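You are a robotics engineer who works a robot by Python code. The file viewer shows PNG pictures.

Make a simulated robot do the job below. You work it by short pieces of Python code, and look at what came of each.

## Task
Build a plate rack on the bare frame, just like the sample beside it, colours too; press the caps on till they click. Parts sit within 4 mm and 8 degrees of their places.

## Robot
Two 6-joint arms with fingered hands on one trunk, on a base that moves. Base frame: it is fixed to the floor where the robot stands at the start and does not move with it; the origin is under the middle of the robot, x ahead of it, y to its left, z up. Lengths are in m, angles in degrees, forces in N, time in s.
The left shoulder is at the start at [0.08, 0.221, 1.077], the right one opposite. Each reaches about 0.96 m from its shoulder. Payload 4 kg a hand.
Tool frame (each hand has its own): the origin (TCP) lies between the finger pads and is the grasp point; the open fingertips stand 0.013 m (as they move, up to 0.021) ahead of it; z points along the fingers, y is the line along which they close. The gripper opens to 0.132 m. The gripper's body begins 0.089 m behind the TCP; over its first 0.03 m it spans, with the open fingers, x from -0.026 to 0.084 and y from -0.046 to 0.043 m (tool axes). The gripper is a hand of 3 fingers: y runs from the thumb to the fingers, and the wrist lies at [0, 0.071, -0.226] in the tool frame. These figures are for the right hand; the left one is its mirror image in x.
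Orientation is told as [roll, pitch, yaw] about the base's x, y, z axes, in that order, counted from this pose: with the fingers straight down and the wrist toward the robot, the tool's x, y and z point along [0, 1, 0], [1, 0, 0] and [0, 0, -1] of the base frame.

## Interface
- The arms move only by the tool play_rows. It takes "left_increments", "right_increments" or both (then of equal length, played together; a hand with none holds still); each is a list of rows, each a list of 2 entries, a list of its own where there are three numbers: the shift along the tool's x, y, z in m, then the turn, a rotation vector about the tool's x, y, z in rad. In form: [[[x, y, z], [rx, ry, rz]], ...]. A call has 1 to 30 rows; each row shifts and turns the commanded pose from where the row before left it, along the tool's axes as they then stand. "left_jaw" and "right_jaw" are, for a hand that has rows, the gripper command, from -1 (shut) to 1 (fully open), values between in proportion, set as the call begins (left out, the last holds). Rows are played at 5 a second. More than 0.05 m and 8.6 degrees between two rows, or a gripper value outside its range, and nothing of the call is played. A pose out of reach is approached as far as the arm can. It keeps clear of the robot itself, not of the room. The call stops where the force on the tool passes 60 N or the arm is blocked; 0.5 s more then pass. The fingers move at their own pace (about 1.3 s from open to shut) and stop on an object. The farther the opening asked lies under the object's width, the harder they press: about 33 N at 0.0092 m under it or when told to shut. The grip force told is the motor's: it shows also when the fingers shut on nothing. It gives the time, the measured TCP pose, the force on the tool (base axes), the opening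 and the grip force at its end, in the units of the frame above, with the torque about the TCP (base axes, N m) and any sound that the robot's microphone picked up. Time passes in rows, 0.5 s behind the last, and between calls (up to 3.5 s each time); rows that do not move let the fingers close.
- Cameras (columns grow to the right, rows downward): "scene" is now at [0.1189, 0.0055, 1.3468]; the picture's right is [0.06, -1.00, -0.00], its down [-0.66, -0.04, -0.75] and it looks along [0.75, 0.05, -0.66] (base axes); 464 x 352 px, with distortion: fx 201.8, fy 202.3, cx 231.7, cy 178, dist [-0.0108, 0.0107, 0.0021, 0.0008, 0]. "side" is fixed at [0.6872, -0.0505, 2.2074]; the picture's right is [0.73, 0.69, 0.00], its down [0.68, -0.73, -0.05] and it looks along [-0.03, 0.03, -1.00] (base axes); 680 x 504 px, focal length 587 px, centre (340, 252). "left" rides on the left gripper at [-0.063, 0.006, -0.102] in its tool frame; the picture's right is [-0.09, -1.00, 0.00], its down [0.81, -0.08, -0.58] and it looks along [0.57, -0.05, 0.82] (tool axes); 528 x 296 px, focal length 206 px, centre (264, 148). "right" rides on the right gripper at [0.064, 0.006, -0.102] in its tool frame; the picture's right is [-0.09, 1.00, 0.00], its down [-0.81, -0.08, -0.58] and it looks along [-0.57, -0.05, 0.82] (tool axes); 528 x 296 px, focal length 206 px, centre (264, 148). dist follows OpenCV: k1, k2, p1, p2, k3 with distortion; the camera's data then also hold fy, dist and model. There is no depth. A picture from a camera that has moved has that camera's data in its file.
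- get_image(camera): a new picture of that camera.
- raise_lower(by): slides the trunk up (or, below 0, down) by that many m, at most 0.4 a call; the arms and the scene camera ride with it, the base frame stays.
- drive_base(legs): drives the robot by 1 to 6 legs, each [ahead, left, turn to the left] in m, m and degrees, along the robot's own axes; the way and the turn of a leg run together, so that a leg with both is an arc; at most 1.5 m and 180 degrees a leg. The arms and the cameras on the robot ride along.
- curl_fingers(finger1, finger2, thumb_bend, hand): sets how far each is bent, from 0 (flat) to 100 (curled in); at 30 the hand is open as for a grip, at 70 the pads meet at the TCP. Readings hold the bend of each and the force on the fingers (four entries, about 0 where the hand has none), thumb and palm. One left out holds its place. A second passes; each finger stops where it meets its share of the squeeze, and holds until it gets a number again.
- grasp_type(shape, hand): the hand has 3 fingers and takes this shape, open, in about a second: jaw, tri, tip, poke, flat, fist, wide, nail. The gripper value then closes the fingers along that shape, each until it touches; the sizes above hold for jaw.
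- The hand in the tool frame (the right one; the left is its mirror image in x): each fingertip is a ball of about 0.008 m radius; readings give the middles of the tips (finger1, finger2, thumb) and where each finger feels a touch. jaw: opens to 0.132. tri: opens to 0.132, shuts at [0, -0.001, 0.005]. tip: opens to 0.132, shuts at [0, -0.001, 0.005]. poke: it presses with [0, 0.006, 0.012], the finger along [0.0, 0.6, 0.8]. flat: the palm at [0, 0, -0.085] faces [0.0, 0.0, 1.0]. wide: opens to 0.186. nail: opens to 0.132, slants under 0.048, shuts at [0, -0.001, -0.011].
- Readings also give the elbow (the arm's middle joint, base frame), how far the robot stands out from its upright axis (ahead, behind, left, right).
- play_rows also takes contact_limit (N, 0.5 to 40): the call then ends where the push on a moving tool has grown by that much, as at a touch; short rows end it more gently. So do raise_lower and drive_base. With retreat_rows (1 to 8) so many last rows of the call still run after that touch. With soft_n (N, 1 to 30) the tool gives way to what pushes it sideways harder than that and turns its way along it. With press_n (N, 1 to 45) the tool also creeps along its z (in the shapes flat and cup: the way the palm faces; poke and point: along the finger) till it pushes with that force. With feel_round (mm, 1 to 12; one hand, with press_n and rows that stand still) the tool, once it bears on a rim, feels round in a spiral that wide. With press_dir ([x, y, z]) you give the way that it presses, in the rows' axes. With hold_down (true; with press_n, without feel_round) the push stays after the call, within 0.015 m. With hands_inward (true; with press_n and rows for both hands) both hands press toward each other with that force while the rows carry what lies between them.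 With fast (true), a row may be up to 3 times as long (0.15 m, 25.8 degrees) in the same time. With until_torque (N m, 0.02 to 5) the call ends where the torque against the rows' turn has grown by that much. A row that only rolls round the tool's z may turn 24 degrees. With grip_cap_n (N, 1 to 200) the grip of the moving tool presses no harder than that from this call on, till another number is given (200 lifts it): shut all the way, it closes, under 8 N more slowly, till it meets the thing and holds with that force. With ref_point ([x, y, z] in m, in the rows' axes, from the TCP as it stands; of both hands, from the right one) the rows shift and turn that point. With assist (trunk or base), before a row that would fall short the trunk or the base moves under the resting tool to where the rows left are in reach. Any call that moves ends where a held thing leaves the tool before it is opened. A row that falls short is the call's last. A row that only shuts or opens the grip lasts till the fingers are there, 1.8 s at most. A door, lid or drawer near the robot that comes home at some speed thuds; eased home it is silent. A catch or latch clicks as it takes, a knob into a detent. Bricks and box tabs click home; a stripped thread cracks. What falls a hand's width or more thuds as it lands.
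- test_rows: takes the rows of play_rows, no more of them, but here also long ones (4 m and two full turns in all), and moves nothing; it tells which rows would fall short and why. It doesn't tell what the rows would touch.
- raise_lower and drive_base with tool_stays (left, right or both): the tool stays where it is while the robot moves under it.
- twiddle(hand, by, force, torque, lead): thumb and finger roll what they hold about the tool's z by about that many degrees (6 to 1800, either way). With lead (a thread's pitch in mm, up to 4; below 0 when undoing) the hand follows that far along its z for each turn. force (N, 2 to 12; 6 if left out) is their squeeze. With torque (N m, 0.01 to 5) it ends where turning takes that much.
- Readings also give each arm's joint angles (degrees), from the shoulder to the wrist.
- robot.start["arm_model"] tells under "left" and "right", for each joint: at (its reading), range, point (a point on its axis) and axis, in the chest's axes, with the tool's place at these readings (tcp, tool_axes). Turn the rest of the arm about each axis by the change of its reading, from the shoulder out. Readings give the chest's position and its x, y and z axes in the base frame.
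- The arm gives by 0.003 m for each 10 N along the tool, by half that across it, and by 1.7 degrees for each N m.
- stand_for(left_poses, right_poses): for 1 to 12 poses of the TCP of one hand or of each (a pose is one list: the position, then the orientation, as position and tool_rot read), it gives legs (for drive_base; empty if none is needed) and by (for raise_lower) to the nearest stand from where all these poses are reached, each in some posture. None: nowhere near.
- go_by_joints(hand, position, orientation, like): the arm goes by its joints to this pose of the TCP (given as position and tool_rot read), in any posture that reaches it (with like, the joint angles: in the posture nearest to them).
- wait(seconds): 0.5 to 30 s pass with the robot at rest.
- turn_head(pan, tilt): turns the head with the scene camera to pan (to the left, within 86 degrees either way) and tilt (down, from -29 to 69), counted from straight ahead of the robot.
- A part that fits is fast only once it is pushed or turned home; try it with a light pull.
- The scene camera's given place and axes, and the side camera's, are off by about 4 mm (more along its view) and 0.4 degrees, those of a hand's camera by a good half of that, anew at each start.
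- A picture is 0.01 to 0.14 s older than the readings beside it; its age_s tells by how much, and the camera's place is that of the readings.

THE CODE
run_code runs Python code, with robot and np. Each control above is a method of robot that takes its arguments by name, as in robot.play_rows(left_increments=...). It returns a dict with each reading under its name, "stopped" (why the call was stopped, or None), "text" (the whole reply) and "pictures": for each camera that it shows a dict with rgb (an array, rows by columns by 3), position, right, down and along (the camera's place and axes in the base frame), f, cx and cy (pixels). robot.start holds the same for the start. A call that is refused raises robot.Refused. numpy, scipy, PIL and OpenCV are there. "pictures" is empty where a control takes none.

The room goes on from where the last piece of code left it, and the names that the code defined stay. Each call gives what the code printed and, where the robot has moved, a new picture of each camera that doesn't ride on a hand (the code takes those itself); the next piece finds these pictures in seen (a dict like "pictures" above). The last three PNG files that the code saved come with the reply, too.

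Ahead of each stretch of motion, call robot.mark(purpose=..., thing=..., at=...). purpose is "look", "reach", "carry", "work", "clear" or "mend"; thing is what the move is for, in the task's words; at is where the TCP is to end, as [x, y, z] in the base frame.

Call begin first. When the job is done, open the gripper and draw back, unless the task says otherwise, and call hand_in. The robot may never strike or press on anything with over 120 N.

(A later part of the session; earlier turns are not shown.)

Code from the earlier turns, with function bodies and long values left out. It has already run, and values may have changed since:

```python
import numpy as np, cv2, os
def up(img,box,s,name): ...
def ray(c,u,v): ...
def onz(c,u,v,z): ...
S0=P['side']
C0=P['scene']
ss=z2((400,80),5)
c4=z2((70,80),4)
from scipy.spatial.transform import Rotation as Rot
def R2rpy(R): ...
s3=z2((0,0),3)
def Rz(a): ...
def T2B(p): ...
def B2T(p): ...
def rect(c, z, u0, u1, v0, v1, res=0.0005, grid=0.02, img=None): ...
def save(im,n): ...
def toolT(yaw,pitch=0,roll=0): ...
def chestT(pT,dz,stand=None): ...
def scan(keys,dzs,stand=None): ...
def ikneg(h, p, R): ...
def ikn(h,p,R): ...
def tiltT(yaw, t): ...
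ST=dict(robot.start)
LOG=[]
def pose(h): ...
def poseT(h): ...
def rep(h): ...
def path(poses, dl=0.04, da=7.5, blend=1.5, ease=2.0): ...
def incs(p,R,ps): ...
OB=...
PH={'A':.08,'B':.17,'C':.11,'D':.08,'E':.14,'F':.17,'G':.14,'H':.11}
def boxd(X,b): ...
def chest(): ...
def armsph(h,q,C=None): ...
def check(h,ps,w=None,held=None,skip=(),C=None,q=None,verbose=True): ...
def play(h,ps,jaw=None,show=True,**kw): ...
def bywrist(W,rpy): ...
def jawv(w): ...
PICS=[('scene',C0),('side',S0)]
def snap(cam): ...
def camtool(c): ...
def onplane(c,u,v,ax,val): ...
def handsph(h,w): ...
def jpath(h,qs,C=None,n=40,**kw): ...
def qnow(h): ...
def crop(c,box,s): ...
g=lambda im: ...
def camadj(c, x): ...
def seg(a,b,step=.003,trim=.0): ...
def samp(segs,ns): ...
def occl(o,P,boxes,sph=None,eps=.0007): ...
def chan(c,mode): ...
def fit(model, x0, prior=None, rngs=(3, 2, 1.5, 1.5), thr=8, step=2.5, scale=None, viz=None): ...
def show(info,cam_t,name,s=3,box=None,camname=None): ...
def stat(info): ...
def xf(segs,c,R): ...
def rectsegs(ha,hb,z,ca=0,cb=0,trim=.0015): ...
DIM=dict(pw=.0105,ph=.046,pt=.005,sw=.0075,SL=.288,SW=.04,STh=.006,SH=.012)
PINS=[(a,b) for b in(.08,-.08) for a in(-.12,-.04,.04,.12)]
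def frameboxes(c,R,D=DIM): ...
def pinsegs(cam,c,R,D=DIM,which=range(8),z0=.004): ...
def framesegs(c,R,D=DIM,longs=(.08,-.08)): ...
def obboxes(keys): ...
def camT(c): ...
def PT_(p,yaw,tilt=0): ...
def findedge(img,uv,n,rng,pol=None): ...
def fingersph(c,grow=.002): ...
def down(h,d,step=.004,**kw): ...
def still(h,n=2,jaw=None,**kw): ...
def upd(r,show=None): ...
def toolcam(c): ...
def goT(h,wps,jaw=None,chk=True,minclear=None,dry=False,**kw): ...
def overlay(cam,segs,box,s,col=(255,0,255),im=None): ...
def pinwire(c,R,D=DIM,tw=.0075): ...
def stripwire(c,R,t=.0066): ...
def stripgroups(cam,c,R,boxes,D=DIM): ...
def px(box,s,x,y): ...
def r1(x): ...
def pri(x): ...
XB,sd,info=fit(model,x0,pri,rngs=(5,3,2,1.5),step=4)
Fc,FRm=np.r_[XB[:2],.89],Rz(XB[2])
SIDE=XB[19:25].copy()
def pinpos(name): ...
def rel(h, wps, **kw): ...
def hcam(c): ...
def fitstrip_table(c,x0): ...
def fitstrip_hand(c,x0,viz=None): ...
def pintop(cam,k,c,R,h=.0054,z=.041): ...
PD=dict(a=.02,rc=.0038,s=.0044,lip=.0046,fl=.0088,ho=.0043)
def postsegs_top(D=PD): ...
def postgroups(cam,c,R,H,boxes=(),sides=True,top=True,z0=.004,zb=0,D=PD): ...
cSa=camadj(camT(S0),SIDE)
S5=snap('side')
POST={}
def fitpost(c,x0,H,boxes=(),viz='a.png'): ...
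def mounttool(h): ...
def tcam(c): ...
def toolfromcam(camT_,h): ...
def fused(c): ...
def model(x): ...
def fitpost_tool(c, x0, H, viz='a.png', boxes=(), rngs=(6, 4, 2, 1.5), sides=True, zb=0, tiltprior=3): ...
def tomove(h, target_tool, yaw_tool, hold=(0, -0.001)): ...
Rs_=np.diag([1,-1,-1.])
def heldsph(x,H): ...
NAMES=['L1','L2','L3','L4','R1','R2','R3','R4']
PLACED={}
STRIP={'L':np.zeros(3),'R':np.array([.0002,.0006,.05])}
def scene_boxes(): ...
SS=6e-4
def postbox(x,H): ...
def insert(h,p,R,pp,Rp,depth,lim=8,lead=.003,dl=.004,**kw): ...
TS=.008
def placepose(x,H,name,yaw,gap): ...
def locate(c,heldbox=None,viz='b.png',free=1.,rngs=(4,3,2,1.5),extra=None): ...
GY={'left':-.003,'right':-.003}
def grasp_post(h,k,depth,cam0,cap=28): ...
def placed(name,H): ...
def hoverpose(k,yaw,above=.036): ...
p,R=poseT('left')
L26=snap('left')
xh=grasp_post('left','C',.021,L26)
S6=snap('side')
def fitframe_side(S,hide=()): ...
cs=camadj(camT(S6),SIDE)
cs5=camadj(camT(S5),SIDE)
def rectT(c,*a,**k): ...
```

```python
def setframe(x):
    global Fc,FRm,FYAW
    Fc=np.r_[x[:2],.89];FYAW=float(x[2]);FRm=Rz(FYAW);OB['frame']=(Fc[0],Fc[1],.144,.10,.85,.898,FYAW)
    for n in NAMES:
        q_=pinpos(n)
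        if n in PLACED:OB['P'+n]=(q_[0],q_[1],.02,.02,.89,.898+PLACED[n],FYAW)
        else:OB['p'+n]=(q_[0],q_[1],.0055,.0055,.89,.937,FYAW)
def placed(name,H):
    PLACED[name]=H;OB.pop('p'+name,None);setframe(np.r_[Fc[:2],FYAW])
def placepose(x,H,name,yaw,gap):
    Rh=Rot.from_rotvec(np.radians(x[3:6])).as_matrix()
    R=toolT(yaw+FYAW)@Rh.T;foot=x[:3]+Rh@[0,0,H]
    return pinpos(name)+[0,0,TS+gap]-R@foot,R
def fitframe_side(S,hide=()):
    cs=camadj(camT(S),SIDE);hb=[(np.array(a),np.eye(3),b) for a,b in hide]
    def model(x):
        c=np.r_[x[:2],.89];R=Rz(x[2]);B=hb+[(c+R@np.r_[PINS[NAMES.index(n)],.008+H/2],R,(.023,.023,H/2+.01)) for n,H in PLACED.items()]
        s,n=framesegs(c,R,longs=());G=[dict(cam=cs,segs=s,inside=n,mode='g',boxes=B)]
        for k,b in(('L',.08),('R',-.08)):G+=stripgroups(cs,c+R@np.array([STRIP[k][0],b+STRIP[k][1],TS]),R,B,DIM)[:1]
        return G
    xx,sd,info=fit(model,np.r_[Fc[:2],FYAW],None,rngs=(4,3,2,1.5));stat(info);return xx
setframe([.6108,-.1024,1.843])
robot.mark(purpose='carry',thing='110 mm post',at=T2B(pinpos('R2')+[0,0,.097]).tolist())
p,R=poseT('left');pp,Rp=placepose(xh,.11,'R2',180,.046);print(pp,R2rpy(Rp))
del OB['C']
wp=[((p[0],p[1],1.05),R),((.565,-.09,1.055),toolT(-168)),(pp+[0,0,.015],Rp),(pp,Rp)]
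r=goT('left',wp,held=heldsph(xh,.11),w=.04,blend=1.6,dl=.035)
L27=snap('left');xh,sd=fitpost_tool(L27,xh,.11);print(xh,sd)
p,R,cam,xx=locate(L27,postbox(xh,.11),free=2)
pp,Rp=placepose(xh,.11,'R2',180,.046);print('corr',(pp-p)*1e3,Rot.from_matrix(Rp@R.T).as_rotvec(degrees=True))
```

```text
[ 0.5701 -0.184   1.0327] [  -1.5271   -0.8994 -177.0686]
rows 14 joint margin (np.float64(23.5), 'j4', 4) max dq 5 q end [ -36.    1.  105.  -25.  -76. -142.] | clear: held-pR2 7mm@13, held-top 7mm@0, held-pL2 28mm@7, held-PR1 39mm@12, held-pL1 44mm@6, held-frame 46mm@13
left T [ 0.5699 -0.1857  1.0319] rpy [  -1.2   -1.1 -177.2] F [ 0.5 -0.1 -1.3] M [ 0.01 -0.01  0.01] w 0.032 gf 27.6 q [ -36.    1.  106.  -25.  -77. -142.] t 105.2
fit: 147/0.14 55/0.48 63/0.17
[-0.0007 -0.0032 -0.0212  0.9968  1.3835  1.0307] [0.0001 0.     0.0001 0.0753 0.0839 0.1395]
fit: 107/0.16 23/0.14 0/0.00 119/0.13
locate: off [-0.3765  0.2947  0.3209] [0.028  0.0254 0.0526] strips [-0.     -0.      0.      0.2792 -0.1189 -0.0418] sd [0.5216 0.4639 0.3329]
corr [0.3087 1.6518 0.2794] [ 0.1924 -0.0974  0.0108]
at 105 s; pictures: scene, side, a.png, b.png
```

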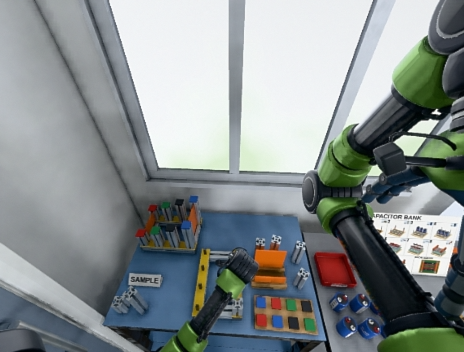

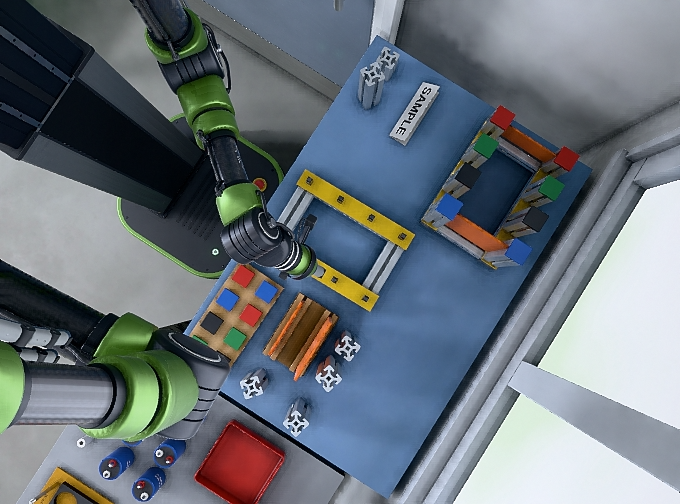

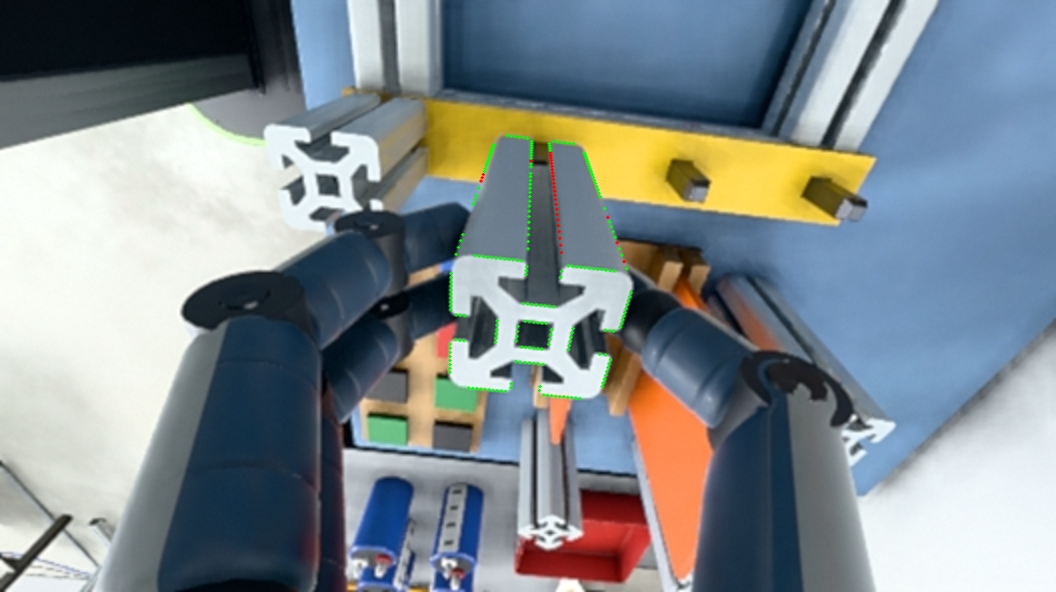

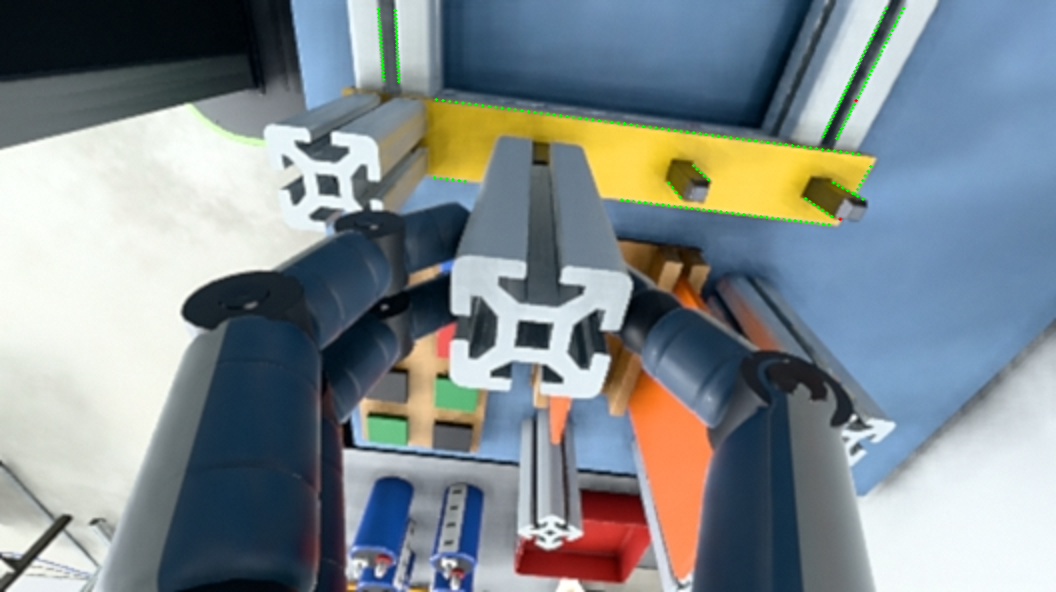

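```python
r=insert('left',p,R,pp,Rp,.052);ez=pp[2]-.046;print('expected z',ez)
if abs(poseT('left')[0][2]-ez)<.003:
    robot.mark(purpose='work',thing='110 mm post, pressed home',at=T2B(pp-[0,0,.046]).tolist())
    r=down('left',.006,step=.003)
    robot.mark(purpose='clear',thing='110 mm post on its pin',at=T2B(pp+[0,0,.01]).tolist())
    r=down('left',.005,step=.0025,left_jaw=jawv(.058));print(ST.get('left_touch'),ST['left_finger forces'],ST['left_fingertips'])
    placed('R2',.11)
L28=snap('left');up(L28['rgb'],(0,0,528,296),2,'a.png')
print(fitframe_side(snap('side'),hide=[((.53,-.15,1.2),(.11,.09,.1))]),Fc,FYAW)
```

```text
STOPPED: stopped in row 15 (left hand): the force on the tool changed by as much as was asked; the commanded pose now lies on the row's line, as far along as the tool got
left T [ 0.5708 -0.1833  0.988 ] rpy [  -1.5   -1.  -177. ] F [-0.5 -0.4  0.2] M [-0.01  0.01  0.01] w 0.032 gf 27.9 q [ -36.    0.   99.  -26.  -70. -139.] t 108.9
expected z 0.9868827392706001
left T [ 0.5706 -0.1834  0.9876] rpy [  -1.5   -0.7 -177.1] F [-1.8  3.  11.5] M [ 0.02 -0.01  0.05] w 0.0323 gf 27.8 q [ -36.    0.   99.  -27.  -69. -138.] t 109.6
left T [ 0.5715 -0.1835  0.9844] rpy [  -1.4    0.  -177. ] F [-6.1  3.7 20.9] M [ 0.   -0.48  0.09] w 0.0444 gf 0.0 q [ -36.    0.   98.  -27.  -69. -138.] t 110.5
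[None, None, [0.0018, -0.0236, -0.0003]] [0.0, 0.0, 0.0, 0.1, 50.1, 0.0] [[-0.0117, 0.0308, 0.0045], [0.0114, 0.0317, 0.0052], [0.0008, -0.0236, 0.0015]]
fit: 38/0.11 76/0.05 48/0.09
[ 0.6108 -0.1026  1.908 ] [ 0.6108 -0.1024  0.89  ] 1.843
at 111 s; pictures: scene, side, a.png
```

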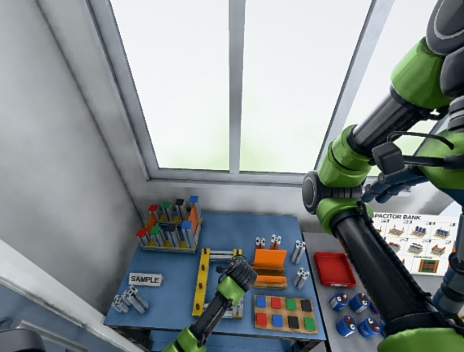

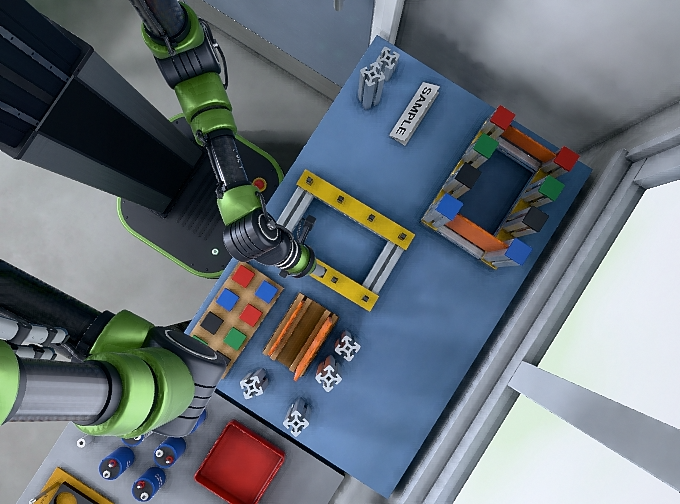

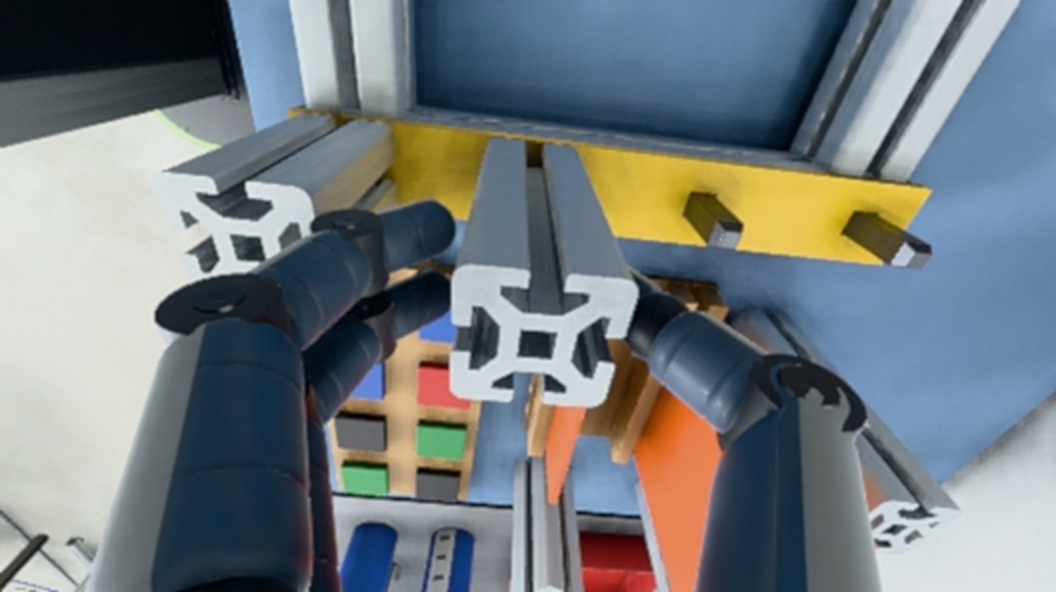

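```python
r=upd(robot.wait(seconds=1),'left');print(ST.get('left_touch'),ST['left_finger forces'],ST['left_fingertips'],ST['left_bend'],ST.get('left_mean force'))
L29=snap('left');up(L29['rgb'],(0,0,528,296),2,'a.png')
```

```text
left T [ 0.5698 -0.1854  0.9777] rpy [  -1.6   -0.8 -177. ] F [-0.4 -0.7 -0.1] M [ 0.05 -0.03  0.  ] w 0.0585 gf 0.0 q [ -36.    0.   97.  -27.  -68. -138.] t 111.8
None [0.0, 0.0, 0.0, 0.0, 0.0, 0.0] [[-0.0116, 0.0371, 0.0043], [0.012, 0.0372, 0.0048], [0.0006, -0.04, 0.0046]] [53.0, 52.0, 52.0] [-1.81, -0.2, 2.06]
at 112 s; pictures: scene, side, a.png
```

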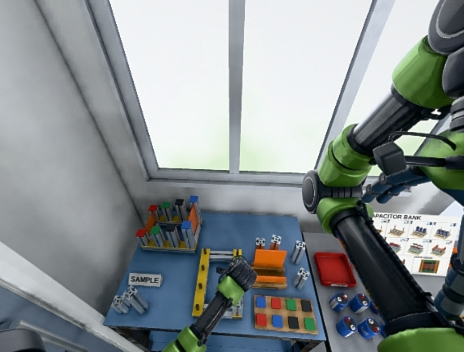

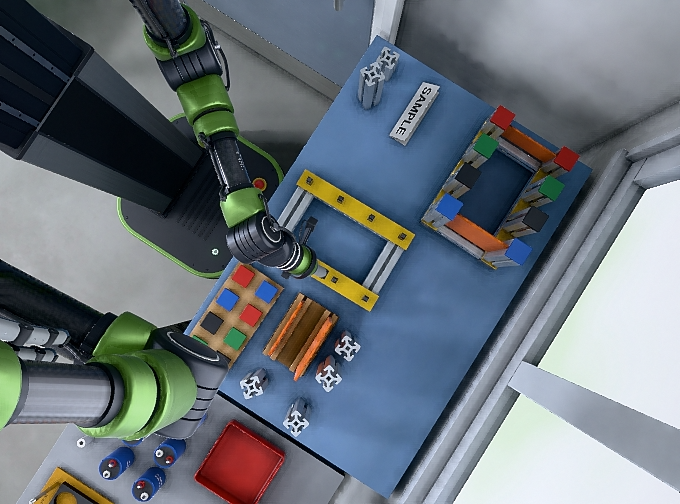

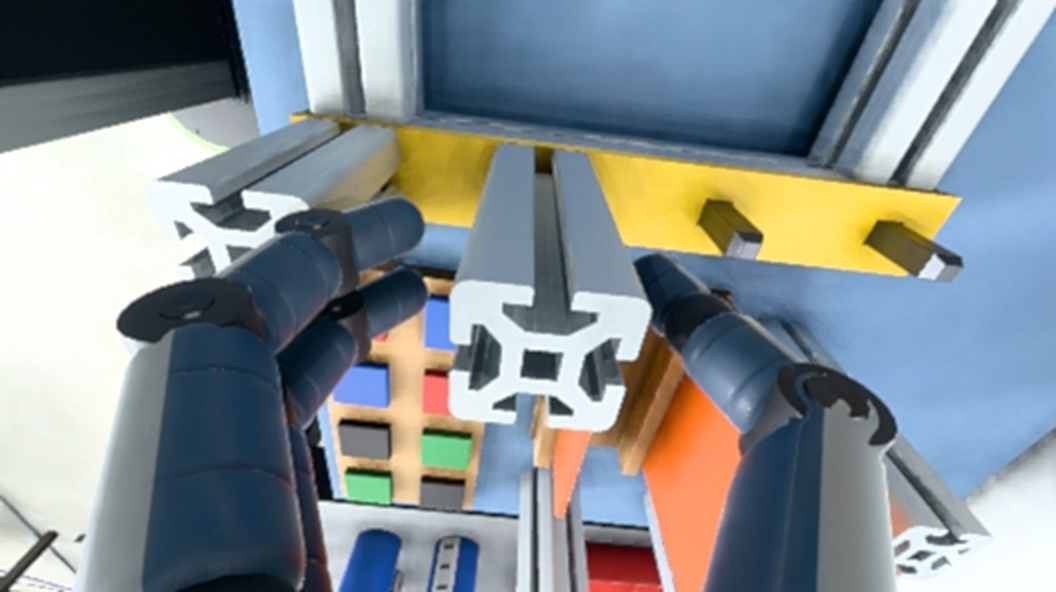

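```python
GX={'left':.006,'right':-.006};GY={'left':-.001,'right':-.001}
def hoverpose(h,k,yaw,above=.036):
    R=toolT(yaw);return np.r_[POST[k][:2],.85+PH[k]+above]-R@np.array([GX[h],GY[h],0]),R
def grasp_post(h,k,depth,cam0,cap=20):
    H=PH[k];p,R=fused(cam0)
    xp=fitpost(cam0,POST[k],H);print('seen',xp)
    pc,Rc=toolfromcam(hcam(cam0),h);d=xp[:3]-pc
    yaw=R2rpy(Rc)[2];dy=(xp[3]-yaw+45)%90-45
    Rn=toolT(R2rpy(R)[2]+dy);a=Rot.from_matrix(Rn@R.T).as_rotvec(degrees=True)
    d=d-Rn@np.array([GX[h],GY[h],0]);dz=.85+H-depth-p[2]
    print('shift',d[:2],'turn',a)
    if np.hypot(*d[:2])>.006 or abs(dy)>5: raise RuntimeError('post is not where expected')
    rel(h,[(np.r_[d[:2],dz*.3],a),(np.r_[d[:2],dz],a)],dl=.025,blend=1)
    c=snap(h);xt,_=fitpost_tool(c,[GX[h],GY[h],-depth,0,0,0],H,tiltprior=.3);print('in tool',xt)
    if abs(xt[0]-GX[h])>.004 or abs(xt[1]-GY[h])>.004 or abs(xt[5])>3: raise RuntimeError('post off centre')
    e=np.array([xt[0]-GX[h],xt[1]-GY[h],0])
    if abs(e[0])>.001 or abs(e[1])>.0015:
        upd(robot.play_rows(**{h+'_increments':[[e.tolist(),[0,0,0]]]}));xt[:3]-=e
    still(h,1,jaw=-1,grip_cap_n=cap);print(ST.get(h+'_touch'),ST[h+'_finger forces'])
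    c=snap(h);xg,_=fitpost_tool(c,xt,H);print('gripped',xg)
    return xg
robot.mark(purpose='reach',thing='tall post',at=T2B((*POST['B'][:2],.995)).tolist())
p,R=poseT('left')
r=goT('left',[((p[0],p[1],1.06),R),((.51,.05,1.075),toolT(-145)),hoverpose('left','B',POST['B'][2]-90)],w=.058,blend=1.5)
L30=snap('left');up(L30['rgb'],(0,0,528,296),2,'b.png')
xf_=fitframe_side(snap('side'));print(xf_)
xh=grasp_post('left','B',.025,L30)
```

```text
rows 15 joint margin (np.float64(17.9), 'j4', 9) max dq 7 q end [  26.  -13.  123.  -22.  -77. -147.] | clear: hand-PR2 5mm@0, hand-PR1 12mm@0, hand-B 25mm@13, hand-pR3 53mm@0, hand-frame 76mm@0, hand-panS 82mm@0
left T [0.4878 0.2226 1.0566] rpy [   0.    -0.2 -120. ] F [-0.4  0.7  0.5] M [-0.02  0.01 -0.01] w 0.0584 gf 0.1 q [  26.  -13.  124.  -22.  -77. -148.] t 115.3
fit: 76/0.08 111/0.08 70/0.08
[ 0.6108 -0.1025  1.8434]
fit: 90/0.10 42/0.37 51/0.34
seen [  0.4917   0.2204   1.0193 -29.3893]
shift [-0.0021 -0.0003] turn [ 0.0693 -0.105   0.4623]
left T [0.4859 0.2215 0.9937] rpy [  -0.2   -0.1 -119.4] F [ 0.9  0.4 -0.5] M [0.03 0.03 0.  ] w 0.0584 gf 0.2 q [  26.  -14.  114.  -23.  -67. -143.] t 116.9
fit: 134/0.14 80/0.35 94/0.20
in tool [ 0.0053 -0.0008 -0.0241  0.1556  0.3575 -0.1102]
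left T [0.4861 0.2214 0.9934] rpy [  -0.2   -0.2 -119.4] F [-0.4 -0.3  0.1] M [-0.05  0.05 -0.01] w 0.0356 gf 20.6 q [  26.  -14.  114.  -23.  -67. -143.] t 118.5
[[-0.0117, 0.0216, 0.0048], [0.0114, 0.0217, 0.0044], [-0.0004, -0.0193, 0.0039]] [8.9, 10.1, 0.0, 0.1, 18.8, 0.1]
fit: 136/0.11 81/0.35 89/0.19
gripped [ 0.0049  0.0004 -0.0249  0.6465  0.3354  0.0126]
at 119 s; pictures: scene, side, b.png, a.png
```

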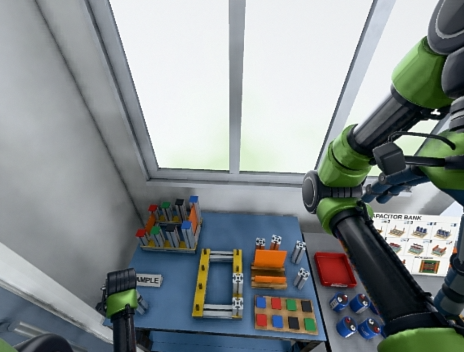

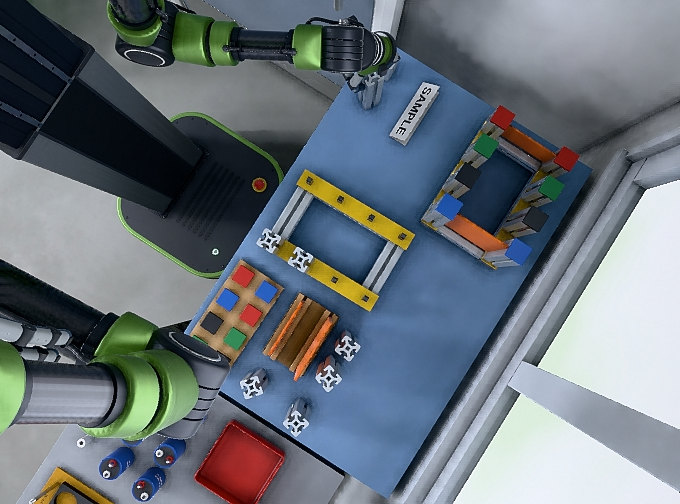

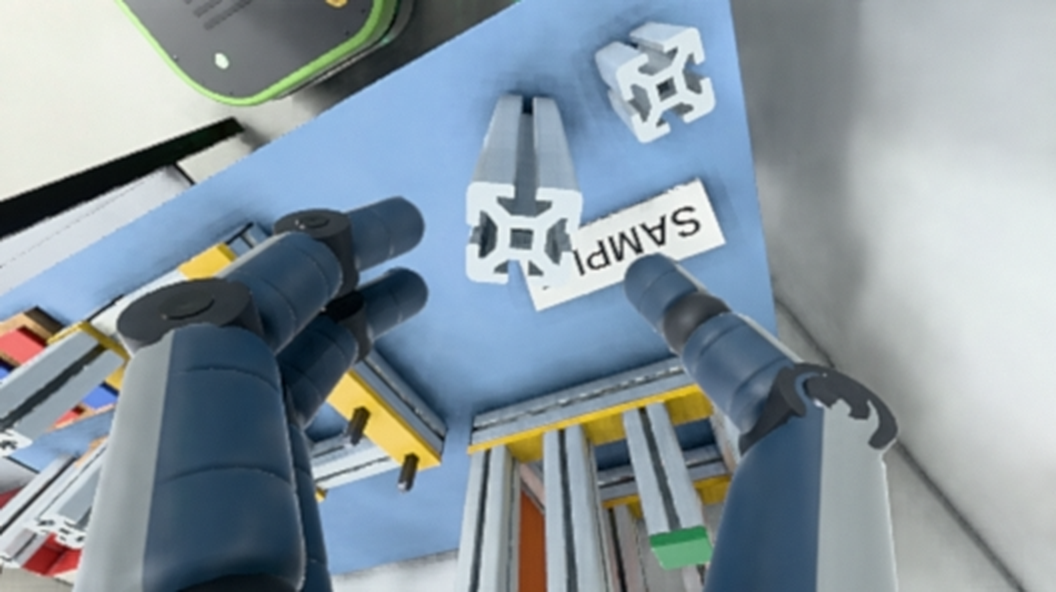

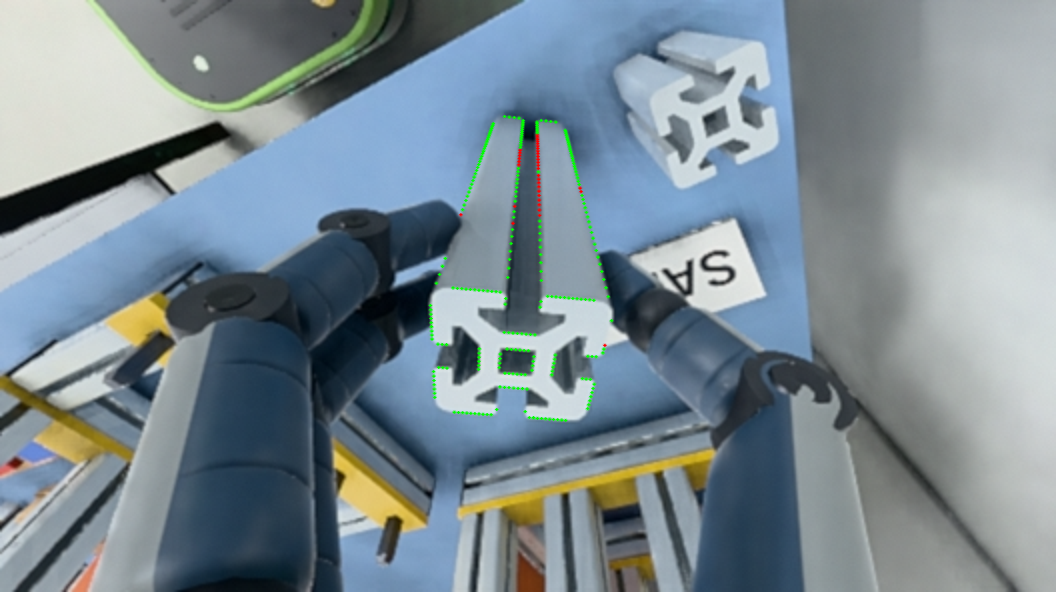

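```python
GY={'left':.0005,'right':.0005}
def carry_post(h,k,name,yaw,xh,via,zc):
    H=PH[k];robot.mark(purpose='carry',thing='%d mm post'%round(H*1000),at=T2B(pinpos(name)+[0,0,H-.015]).tolist())
    p,R=poseT(h);pp,Rp=placepose(xh,H,name,yaw,.046);OB.pop(k,None)
    wp=[((p[0],p[1],zc),R)]+via+[(np.r_[pp[:2],max(pp[2]+.014,zc-.005)],Rp),(pp,Rp)]
    goT(h,wp,held=heldsph(xh,H),w=.04,blend=1.6,dl=.035)
    c=snap(h);xh,sd=fitpost_tool(c,xh,H);print(xh)
    p,R,cam,xx=locate(c,postbox(xh,H),free=2)
    pp,Rp=placepose(xh,H,name,yaw,.046);print('corr',(pp-p)*1e3,Rot.from_matrix(Rp@R.T).as_rotvec(degrees=True))
    return xh,p,R,pp,Rp
xh,p,R,pp,Rp=carry_post('left','B','R4',180,xh,[((.64,-.02,1.11),toolT(-160))],1.105)
```

```text
rows 19 joint margin (np.float64(17.5), 'j7', 16) max dq 6 q end [ -24.   23.   86.  -17.  -73. -154.] | clear: held-top 7mm@0, held-pR4 7mm@18, held-pL3 27mm@12, held-A 31mm@0, held-pL2 46mm@10, held-frame 46mm@18
left T [ 0.7314 -0.1737  1.0885] rpy [  -0.6   -0.5 -178.4] F [ 0.1  1.3 -2.2] M [0.01 0.02 0.02] w 0.035 gf 20.6 q [ -24.   22.   87.  -17.  -74. -155.] t 123.2
fit: 137/0.11 75/0.18 93/0.31
[ 0.006   0.0004 -0.0243  1.3145 -1.6116 -0.1526]
fit: 70/0.14 6/0.03 0/0.00 83/0.17
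locate: off [-1.3956  1.5986 -0.4396] [ 0.1233  0.0399 -0.0415] strips [ 0.     -0.     -0.      0.     -0.0693  0.0069] sd [0.5293 0.6379 0.6433]
corr [ 2.8582 -1.4263  1.7791] [-2.3243  0.719   0.1901]
at 123 s; pictures: scene, side, a.png, b.png
```

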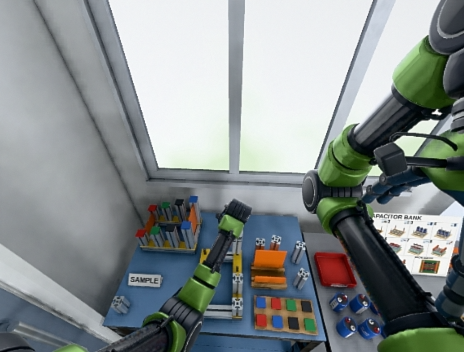

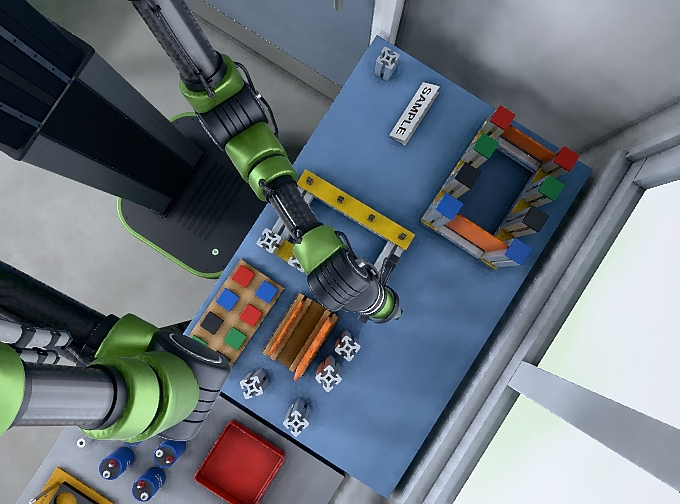

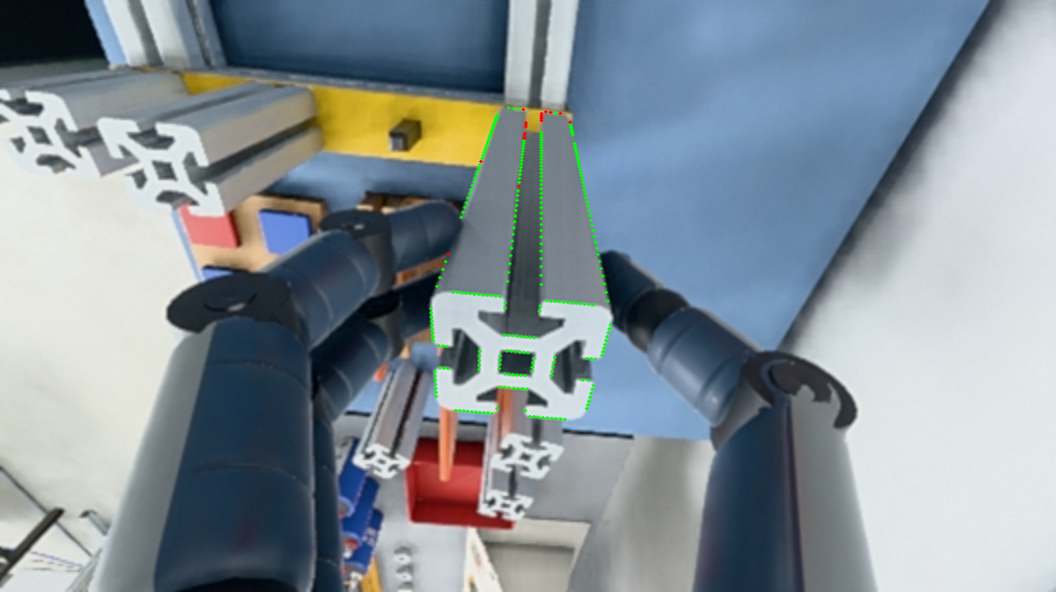

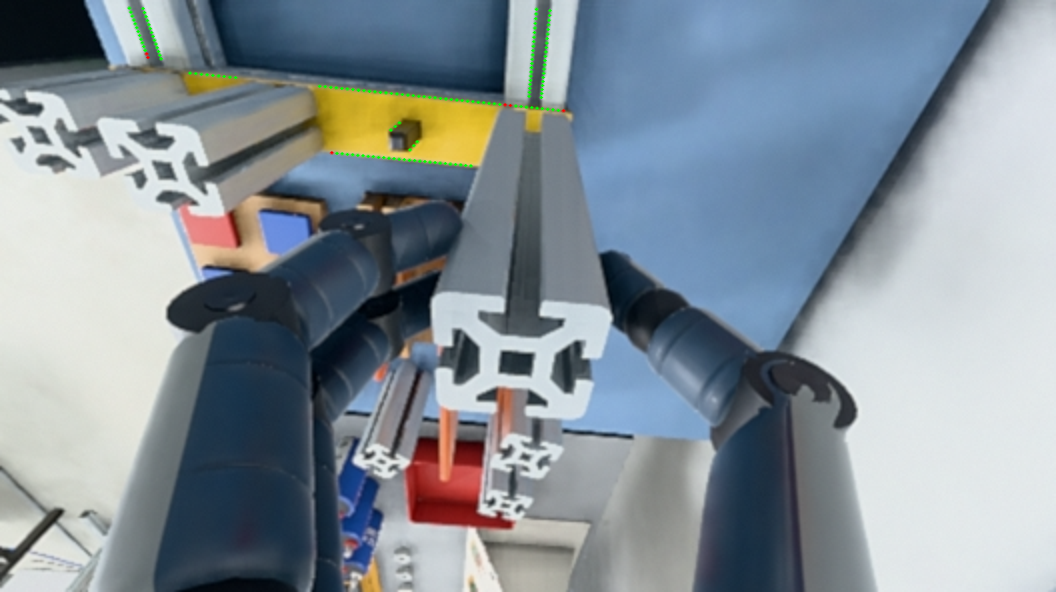

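```python
_pg=postgroups
def postgroups(cam,c,R,H,boxes=(),sides=True,top=True,z0=.004,zb=0,D=PD):
    G=_pg(cam,c,R,H,boxes,sides,top,z0,zb,D)
    if sides and zb==0:
        o=R.T@(cam['position']-c)
        for k in range(4):
            Q=Rz(90*k);oo=Q.T@o
            if oo[0]>.035 and abs(oo[1])<.015:
                m=-oo[1]*(.02-D['fl'])/(oo[0]-.02)
                G.append(dict(cam=cam,segs=xf([(Q@[D['fl'],m-.0028,-H],Q@[D['fl'],m+.0028,-H])]*3,c,R),inside=None,mode='c',boxes=list(boxes),w=1,thr=6))
    return G
def postwire(x,H):
    c=x[:3];R=Rot.from_rotvec(np.radians(x[3:6])).as_matrix()@Rs_;S=rectsegs(.02,.02,-H,0,0,.004)[0]+rectsegs(.009,.009,-H,0,0,.004)[0]+rectsegs(.02,.02,0,0,0,.004)[0]
    return xf(S,c,R)
c=PICS[-1][1];ct=tcam(c)
x1,_=fitpost_tool(c,[.005,.0004,-.0249,1.3,-.4,0],.17,rngs=(2,1.5,1.5,1.2),viz=None);print(x1)
b=(232,40,302,90)
save(np.hstack([crop(ct,b,10),overlay(ct,postwire(x1,.17),b,10)]),'a.png')
```

```text
fit: 137/0.11 74/0.18 93/0.33 6/0.04
[ 0.006   0.0004 -0.0242  1.3274 -1.5614 -0.156 ]
at 123 s; pictures: a.png
```

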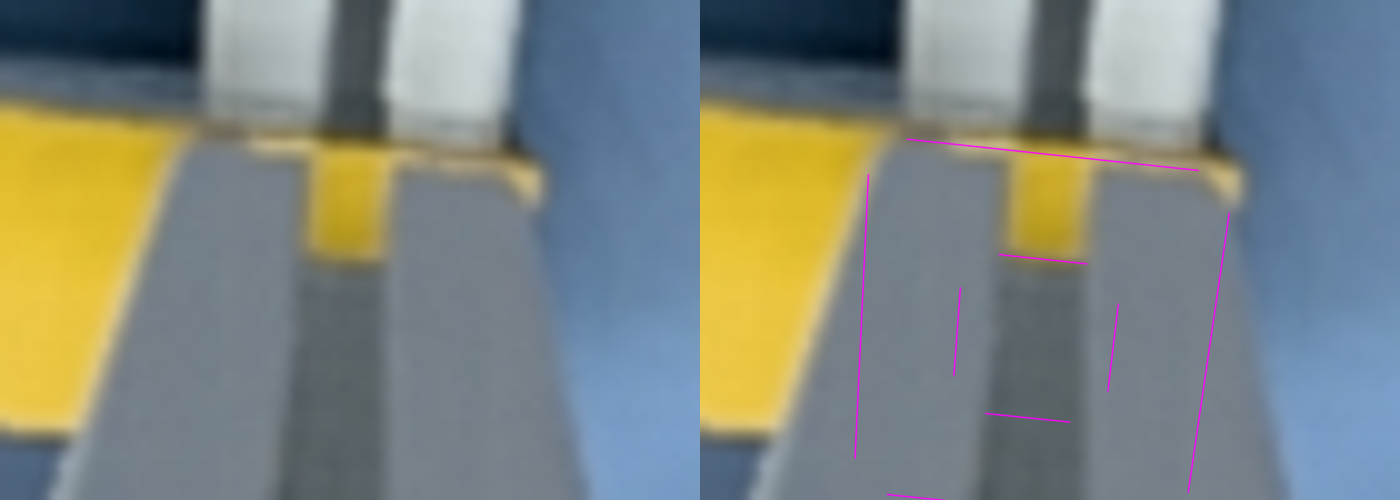

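```python
xh=x1+[0,0,0,0,.2,0]
def correct(h,p,R,pp,Rp):
    return rel(h,[(pp-p,Rot.from_matrix(Rp@R.T).as_rotvec(degrees=True))],dl=.01,da=3,ease=1)
def footerr(x,H,name,p,R):
    Rh=Rot.from_rotvec(np.radians(x[3:6])).as_matrix();f=p+R@(x[:3]+Rh@[0,0,H]);e=f-pinpos(name)-[0,0,TS];print('foot off (mm)',np.round(e*1e3,1),'tilt',np.round(np.degrees((R@Rh)[:2,2]),2));return e
pp,Rp=placepose(xh,.17,'R4',180,.044)
correct('left',p,R,pp,Rp)
c=snap('left');xh,_=fitpost_tool(c,xh,.17,rngs=(3,2,1.5,1.2),viz=None);print(xh)
p,R,cam,xx=locate(c,postbox(xh,.17),free=2);e=footerr(xh,.17,'R4',p,R)
ct=tcam(c);save(np.hstack([crop(ct,b,10),overlay(ct,postwire(xh,.17),b,10)]),'a.png')
```

```text
left T [ 0.7339 -0.1743  1.0873] rpy [   1.7   -1.2 -178.3] F [ 0.3 -0.1 -2.4] M [-0.02 -0.01  0.02] w 0.035 gf 20.0 q [ -23.   22.   87.  -15.  -73. -155.] t 124.2
fit: 136/0.12 84/0.20 95/0.29 6/0.11
[ 0.0061  0.0004 -0.0242  1.2715 -1.7434 -0.1394]
fit: 57/0.13 6/0.07 0/0.00 85/0.16
locate: off [-0.7346  1.9165  0.0612] [ 0.155   0.0459 -0.0282] strips [ 0.      0.     -0.      0.0356 -0.228  -0.0626] sd [0.5256 0.6367 0.6648]
foot off (mm) [ 0.4  1.1 44.6] tilt [0.04 0.21]
at 124 s; pictures: scene, side, b.png, a.png
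```

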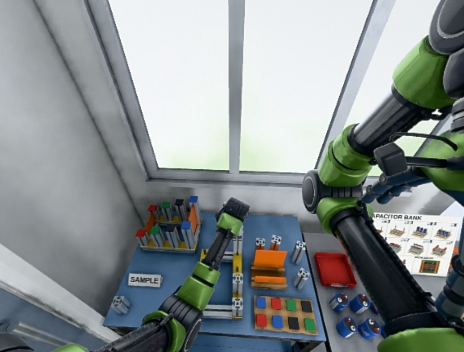

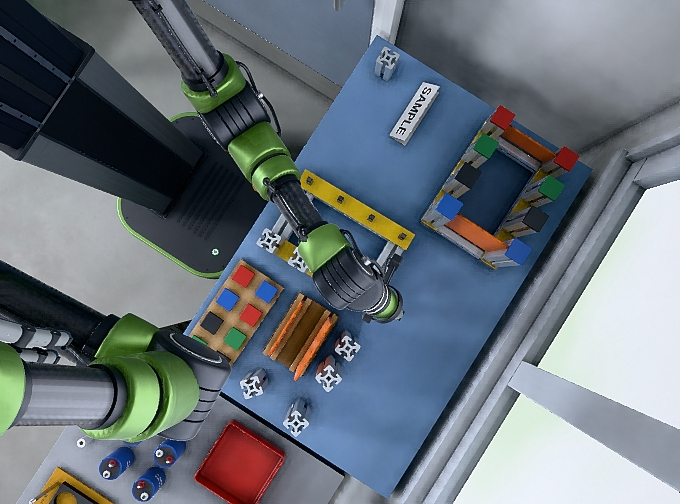

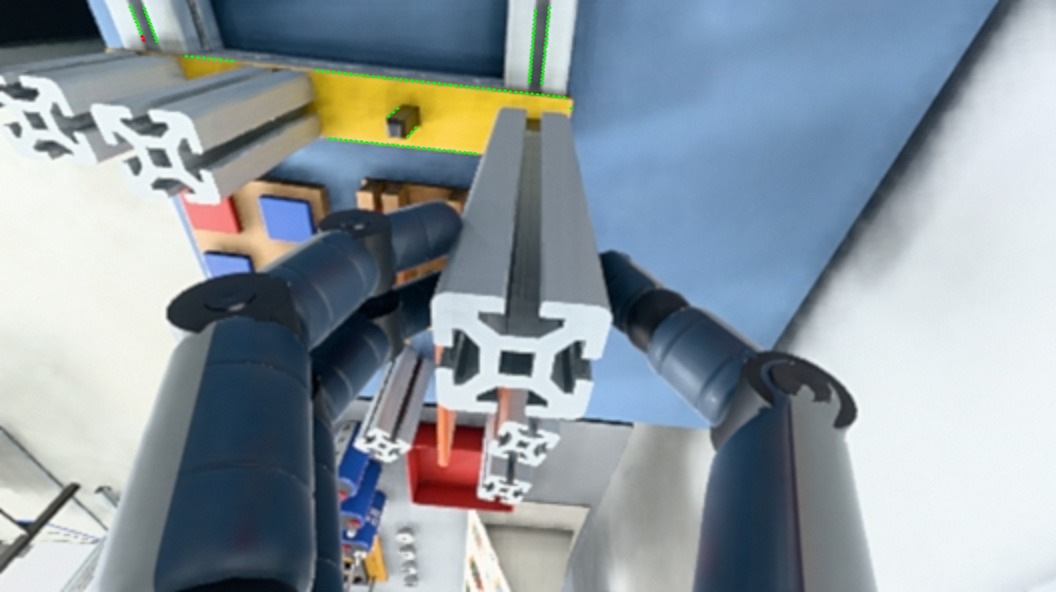

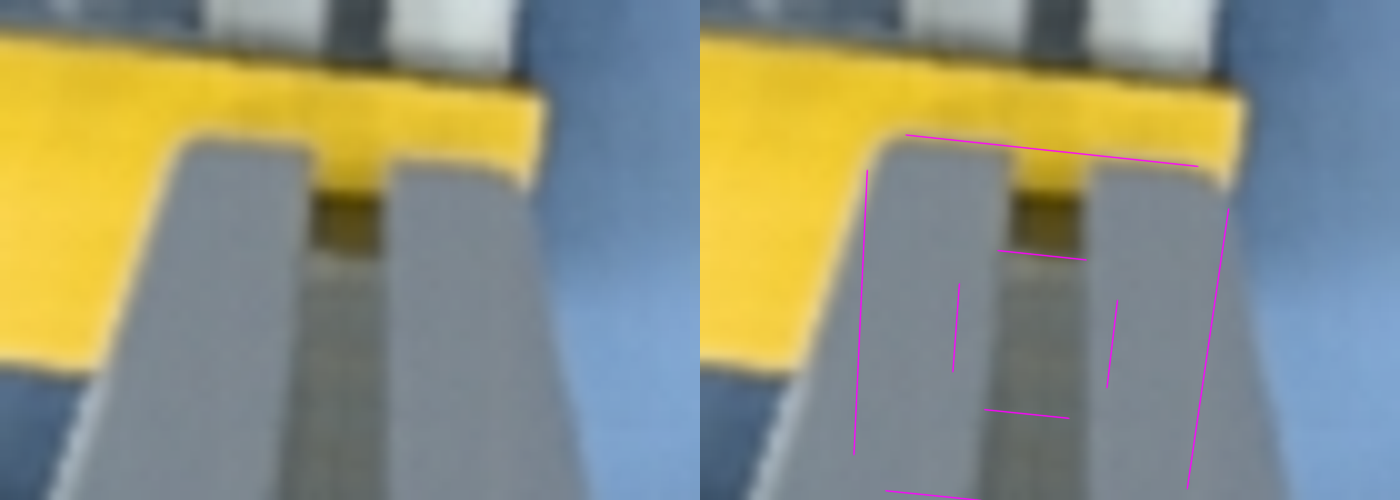

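```python
def seat_and_release(h,name,H,e,w=.058):
    z0=poseT(h)[0][2];d=np.r_[-e[:2],0]
    rel(h,[(d+[0,0,-.0025],(0,0,0)),(d+[0,0,-e[2]-.006],(0,0,0))],dl=.004,blend=.5,ease=1,contact_limit=8)
    gap=poseT(h)[0][2]-(z0-e[2]);print('gap to seat (mm)',round(gap*1e3,1))
    if abs(gap)>.003: raise RuntimeError('not seated')
    robot.mark(purpose='clear',thing='%d mm post on its pin'%round(H*1000),at=(pose(h)[0]+[0,0,.05]).tolist())
    still(h,2,jaw=jawv(w));print(ST.get(h+'_touch'));placed(name,H)
seat_and_release('left','R4',.17,e*[1,.6,1])
c=snap('left');up(c['rgb'],(0,0,528,296),2,'a.png')
```

```text
STOPPED: stopped in row 14 (left hand): the force on the tool changed by as much as was asked; the commanded pose now lies on the row's line, as far along as the tool got
left T [ 0.7337 -0.1752  1.0444] rpy [   1.7   -1.3 -178.3] F [-0.1  1.6  2.3] M [-0.02  0.01 -0.03] w 0.0349 gf 19.8 q [ -23.   21.   81.  -16.  -66. -153.] t 127.8
gap to seat (mm) 1.7
left T [ 0.7342 -0.1759  1.0442] rpy [   1.8   -1.3 -178.3] F [-0.7 -0.6 -0.5] M [ 0.01 -0.03  0.01] w 0.0577 gf 0.1 q [ -23.   21.   81.  -16.  -66. -153.] t 129.1
None
at 129 s; pictures: scene, side, a.png
```

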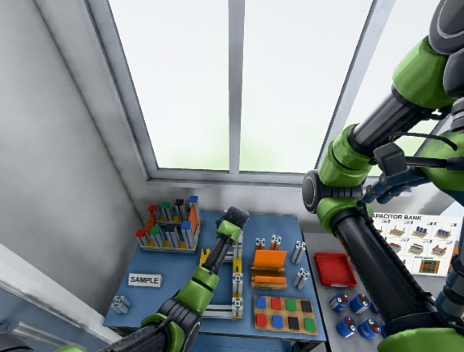

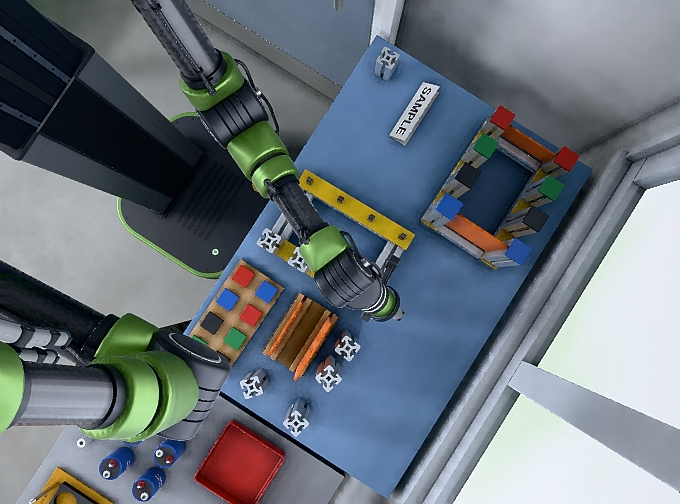

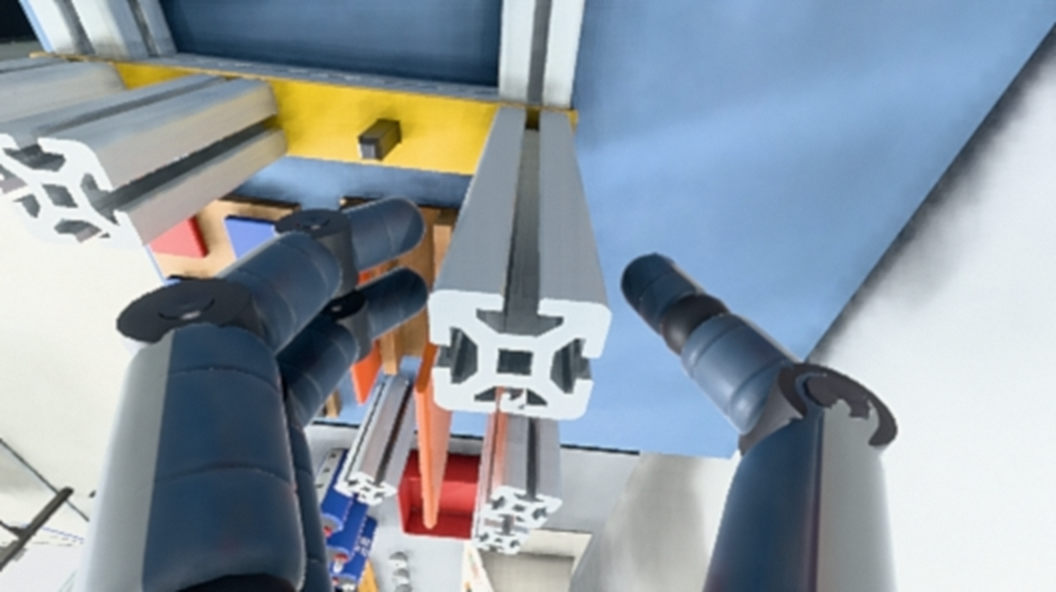

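```python
def planray(c,u,v):
    o,d=ray(c,u,v);return o[:2],d[:2]/np.linalg.norm(d[:2])
Ls=[planray(hcam(L30),900/2,445/2),planray(cSa,*ss(1000,308)),planray(camT(C0),*c4(110,170))]
A_=np.zeros((2,2));b_=np.zeros(2)
for o,d in Ls:M=np.eye(2)-np.outer(d,d);A_+=M;b_+=M@o
X=np.linalg.solve(A_,b_);print('corner',X,[float(np.cross(X-o,d)) for o,d in Ls])
print('door frame edge',[B2T(onz(S0,*s3(x_,y_),.85)) for x_,y_ in((1112,135),(1185,130))])
xa=fitpost(L30,POST['A'],.08);print(xa)
S7=snap('side');C7=snap('scene');up(C7['rgb'],(0,150,200,352),5,'b.png');up(S7['rgb'],(300,0,480,130),6,'c.png')
```

```text
corner [1.0346 0.4899] [0.002335095646712887, 0.0005345034586213271, -0.0027688495543725655]
door frame edge [array([0.4278, 0.3276, 0.85  ]), array([0.4739, 0.3619, 0.85  ])]
fit: 79/0.08 14/0.51 26/0.10
[0.4879 0.2994 0.9301 3.452 ]
at 129 s; pictures: a.png, b.png, c.png
```

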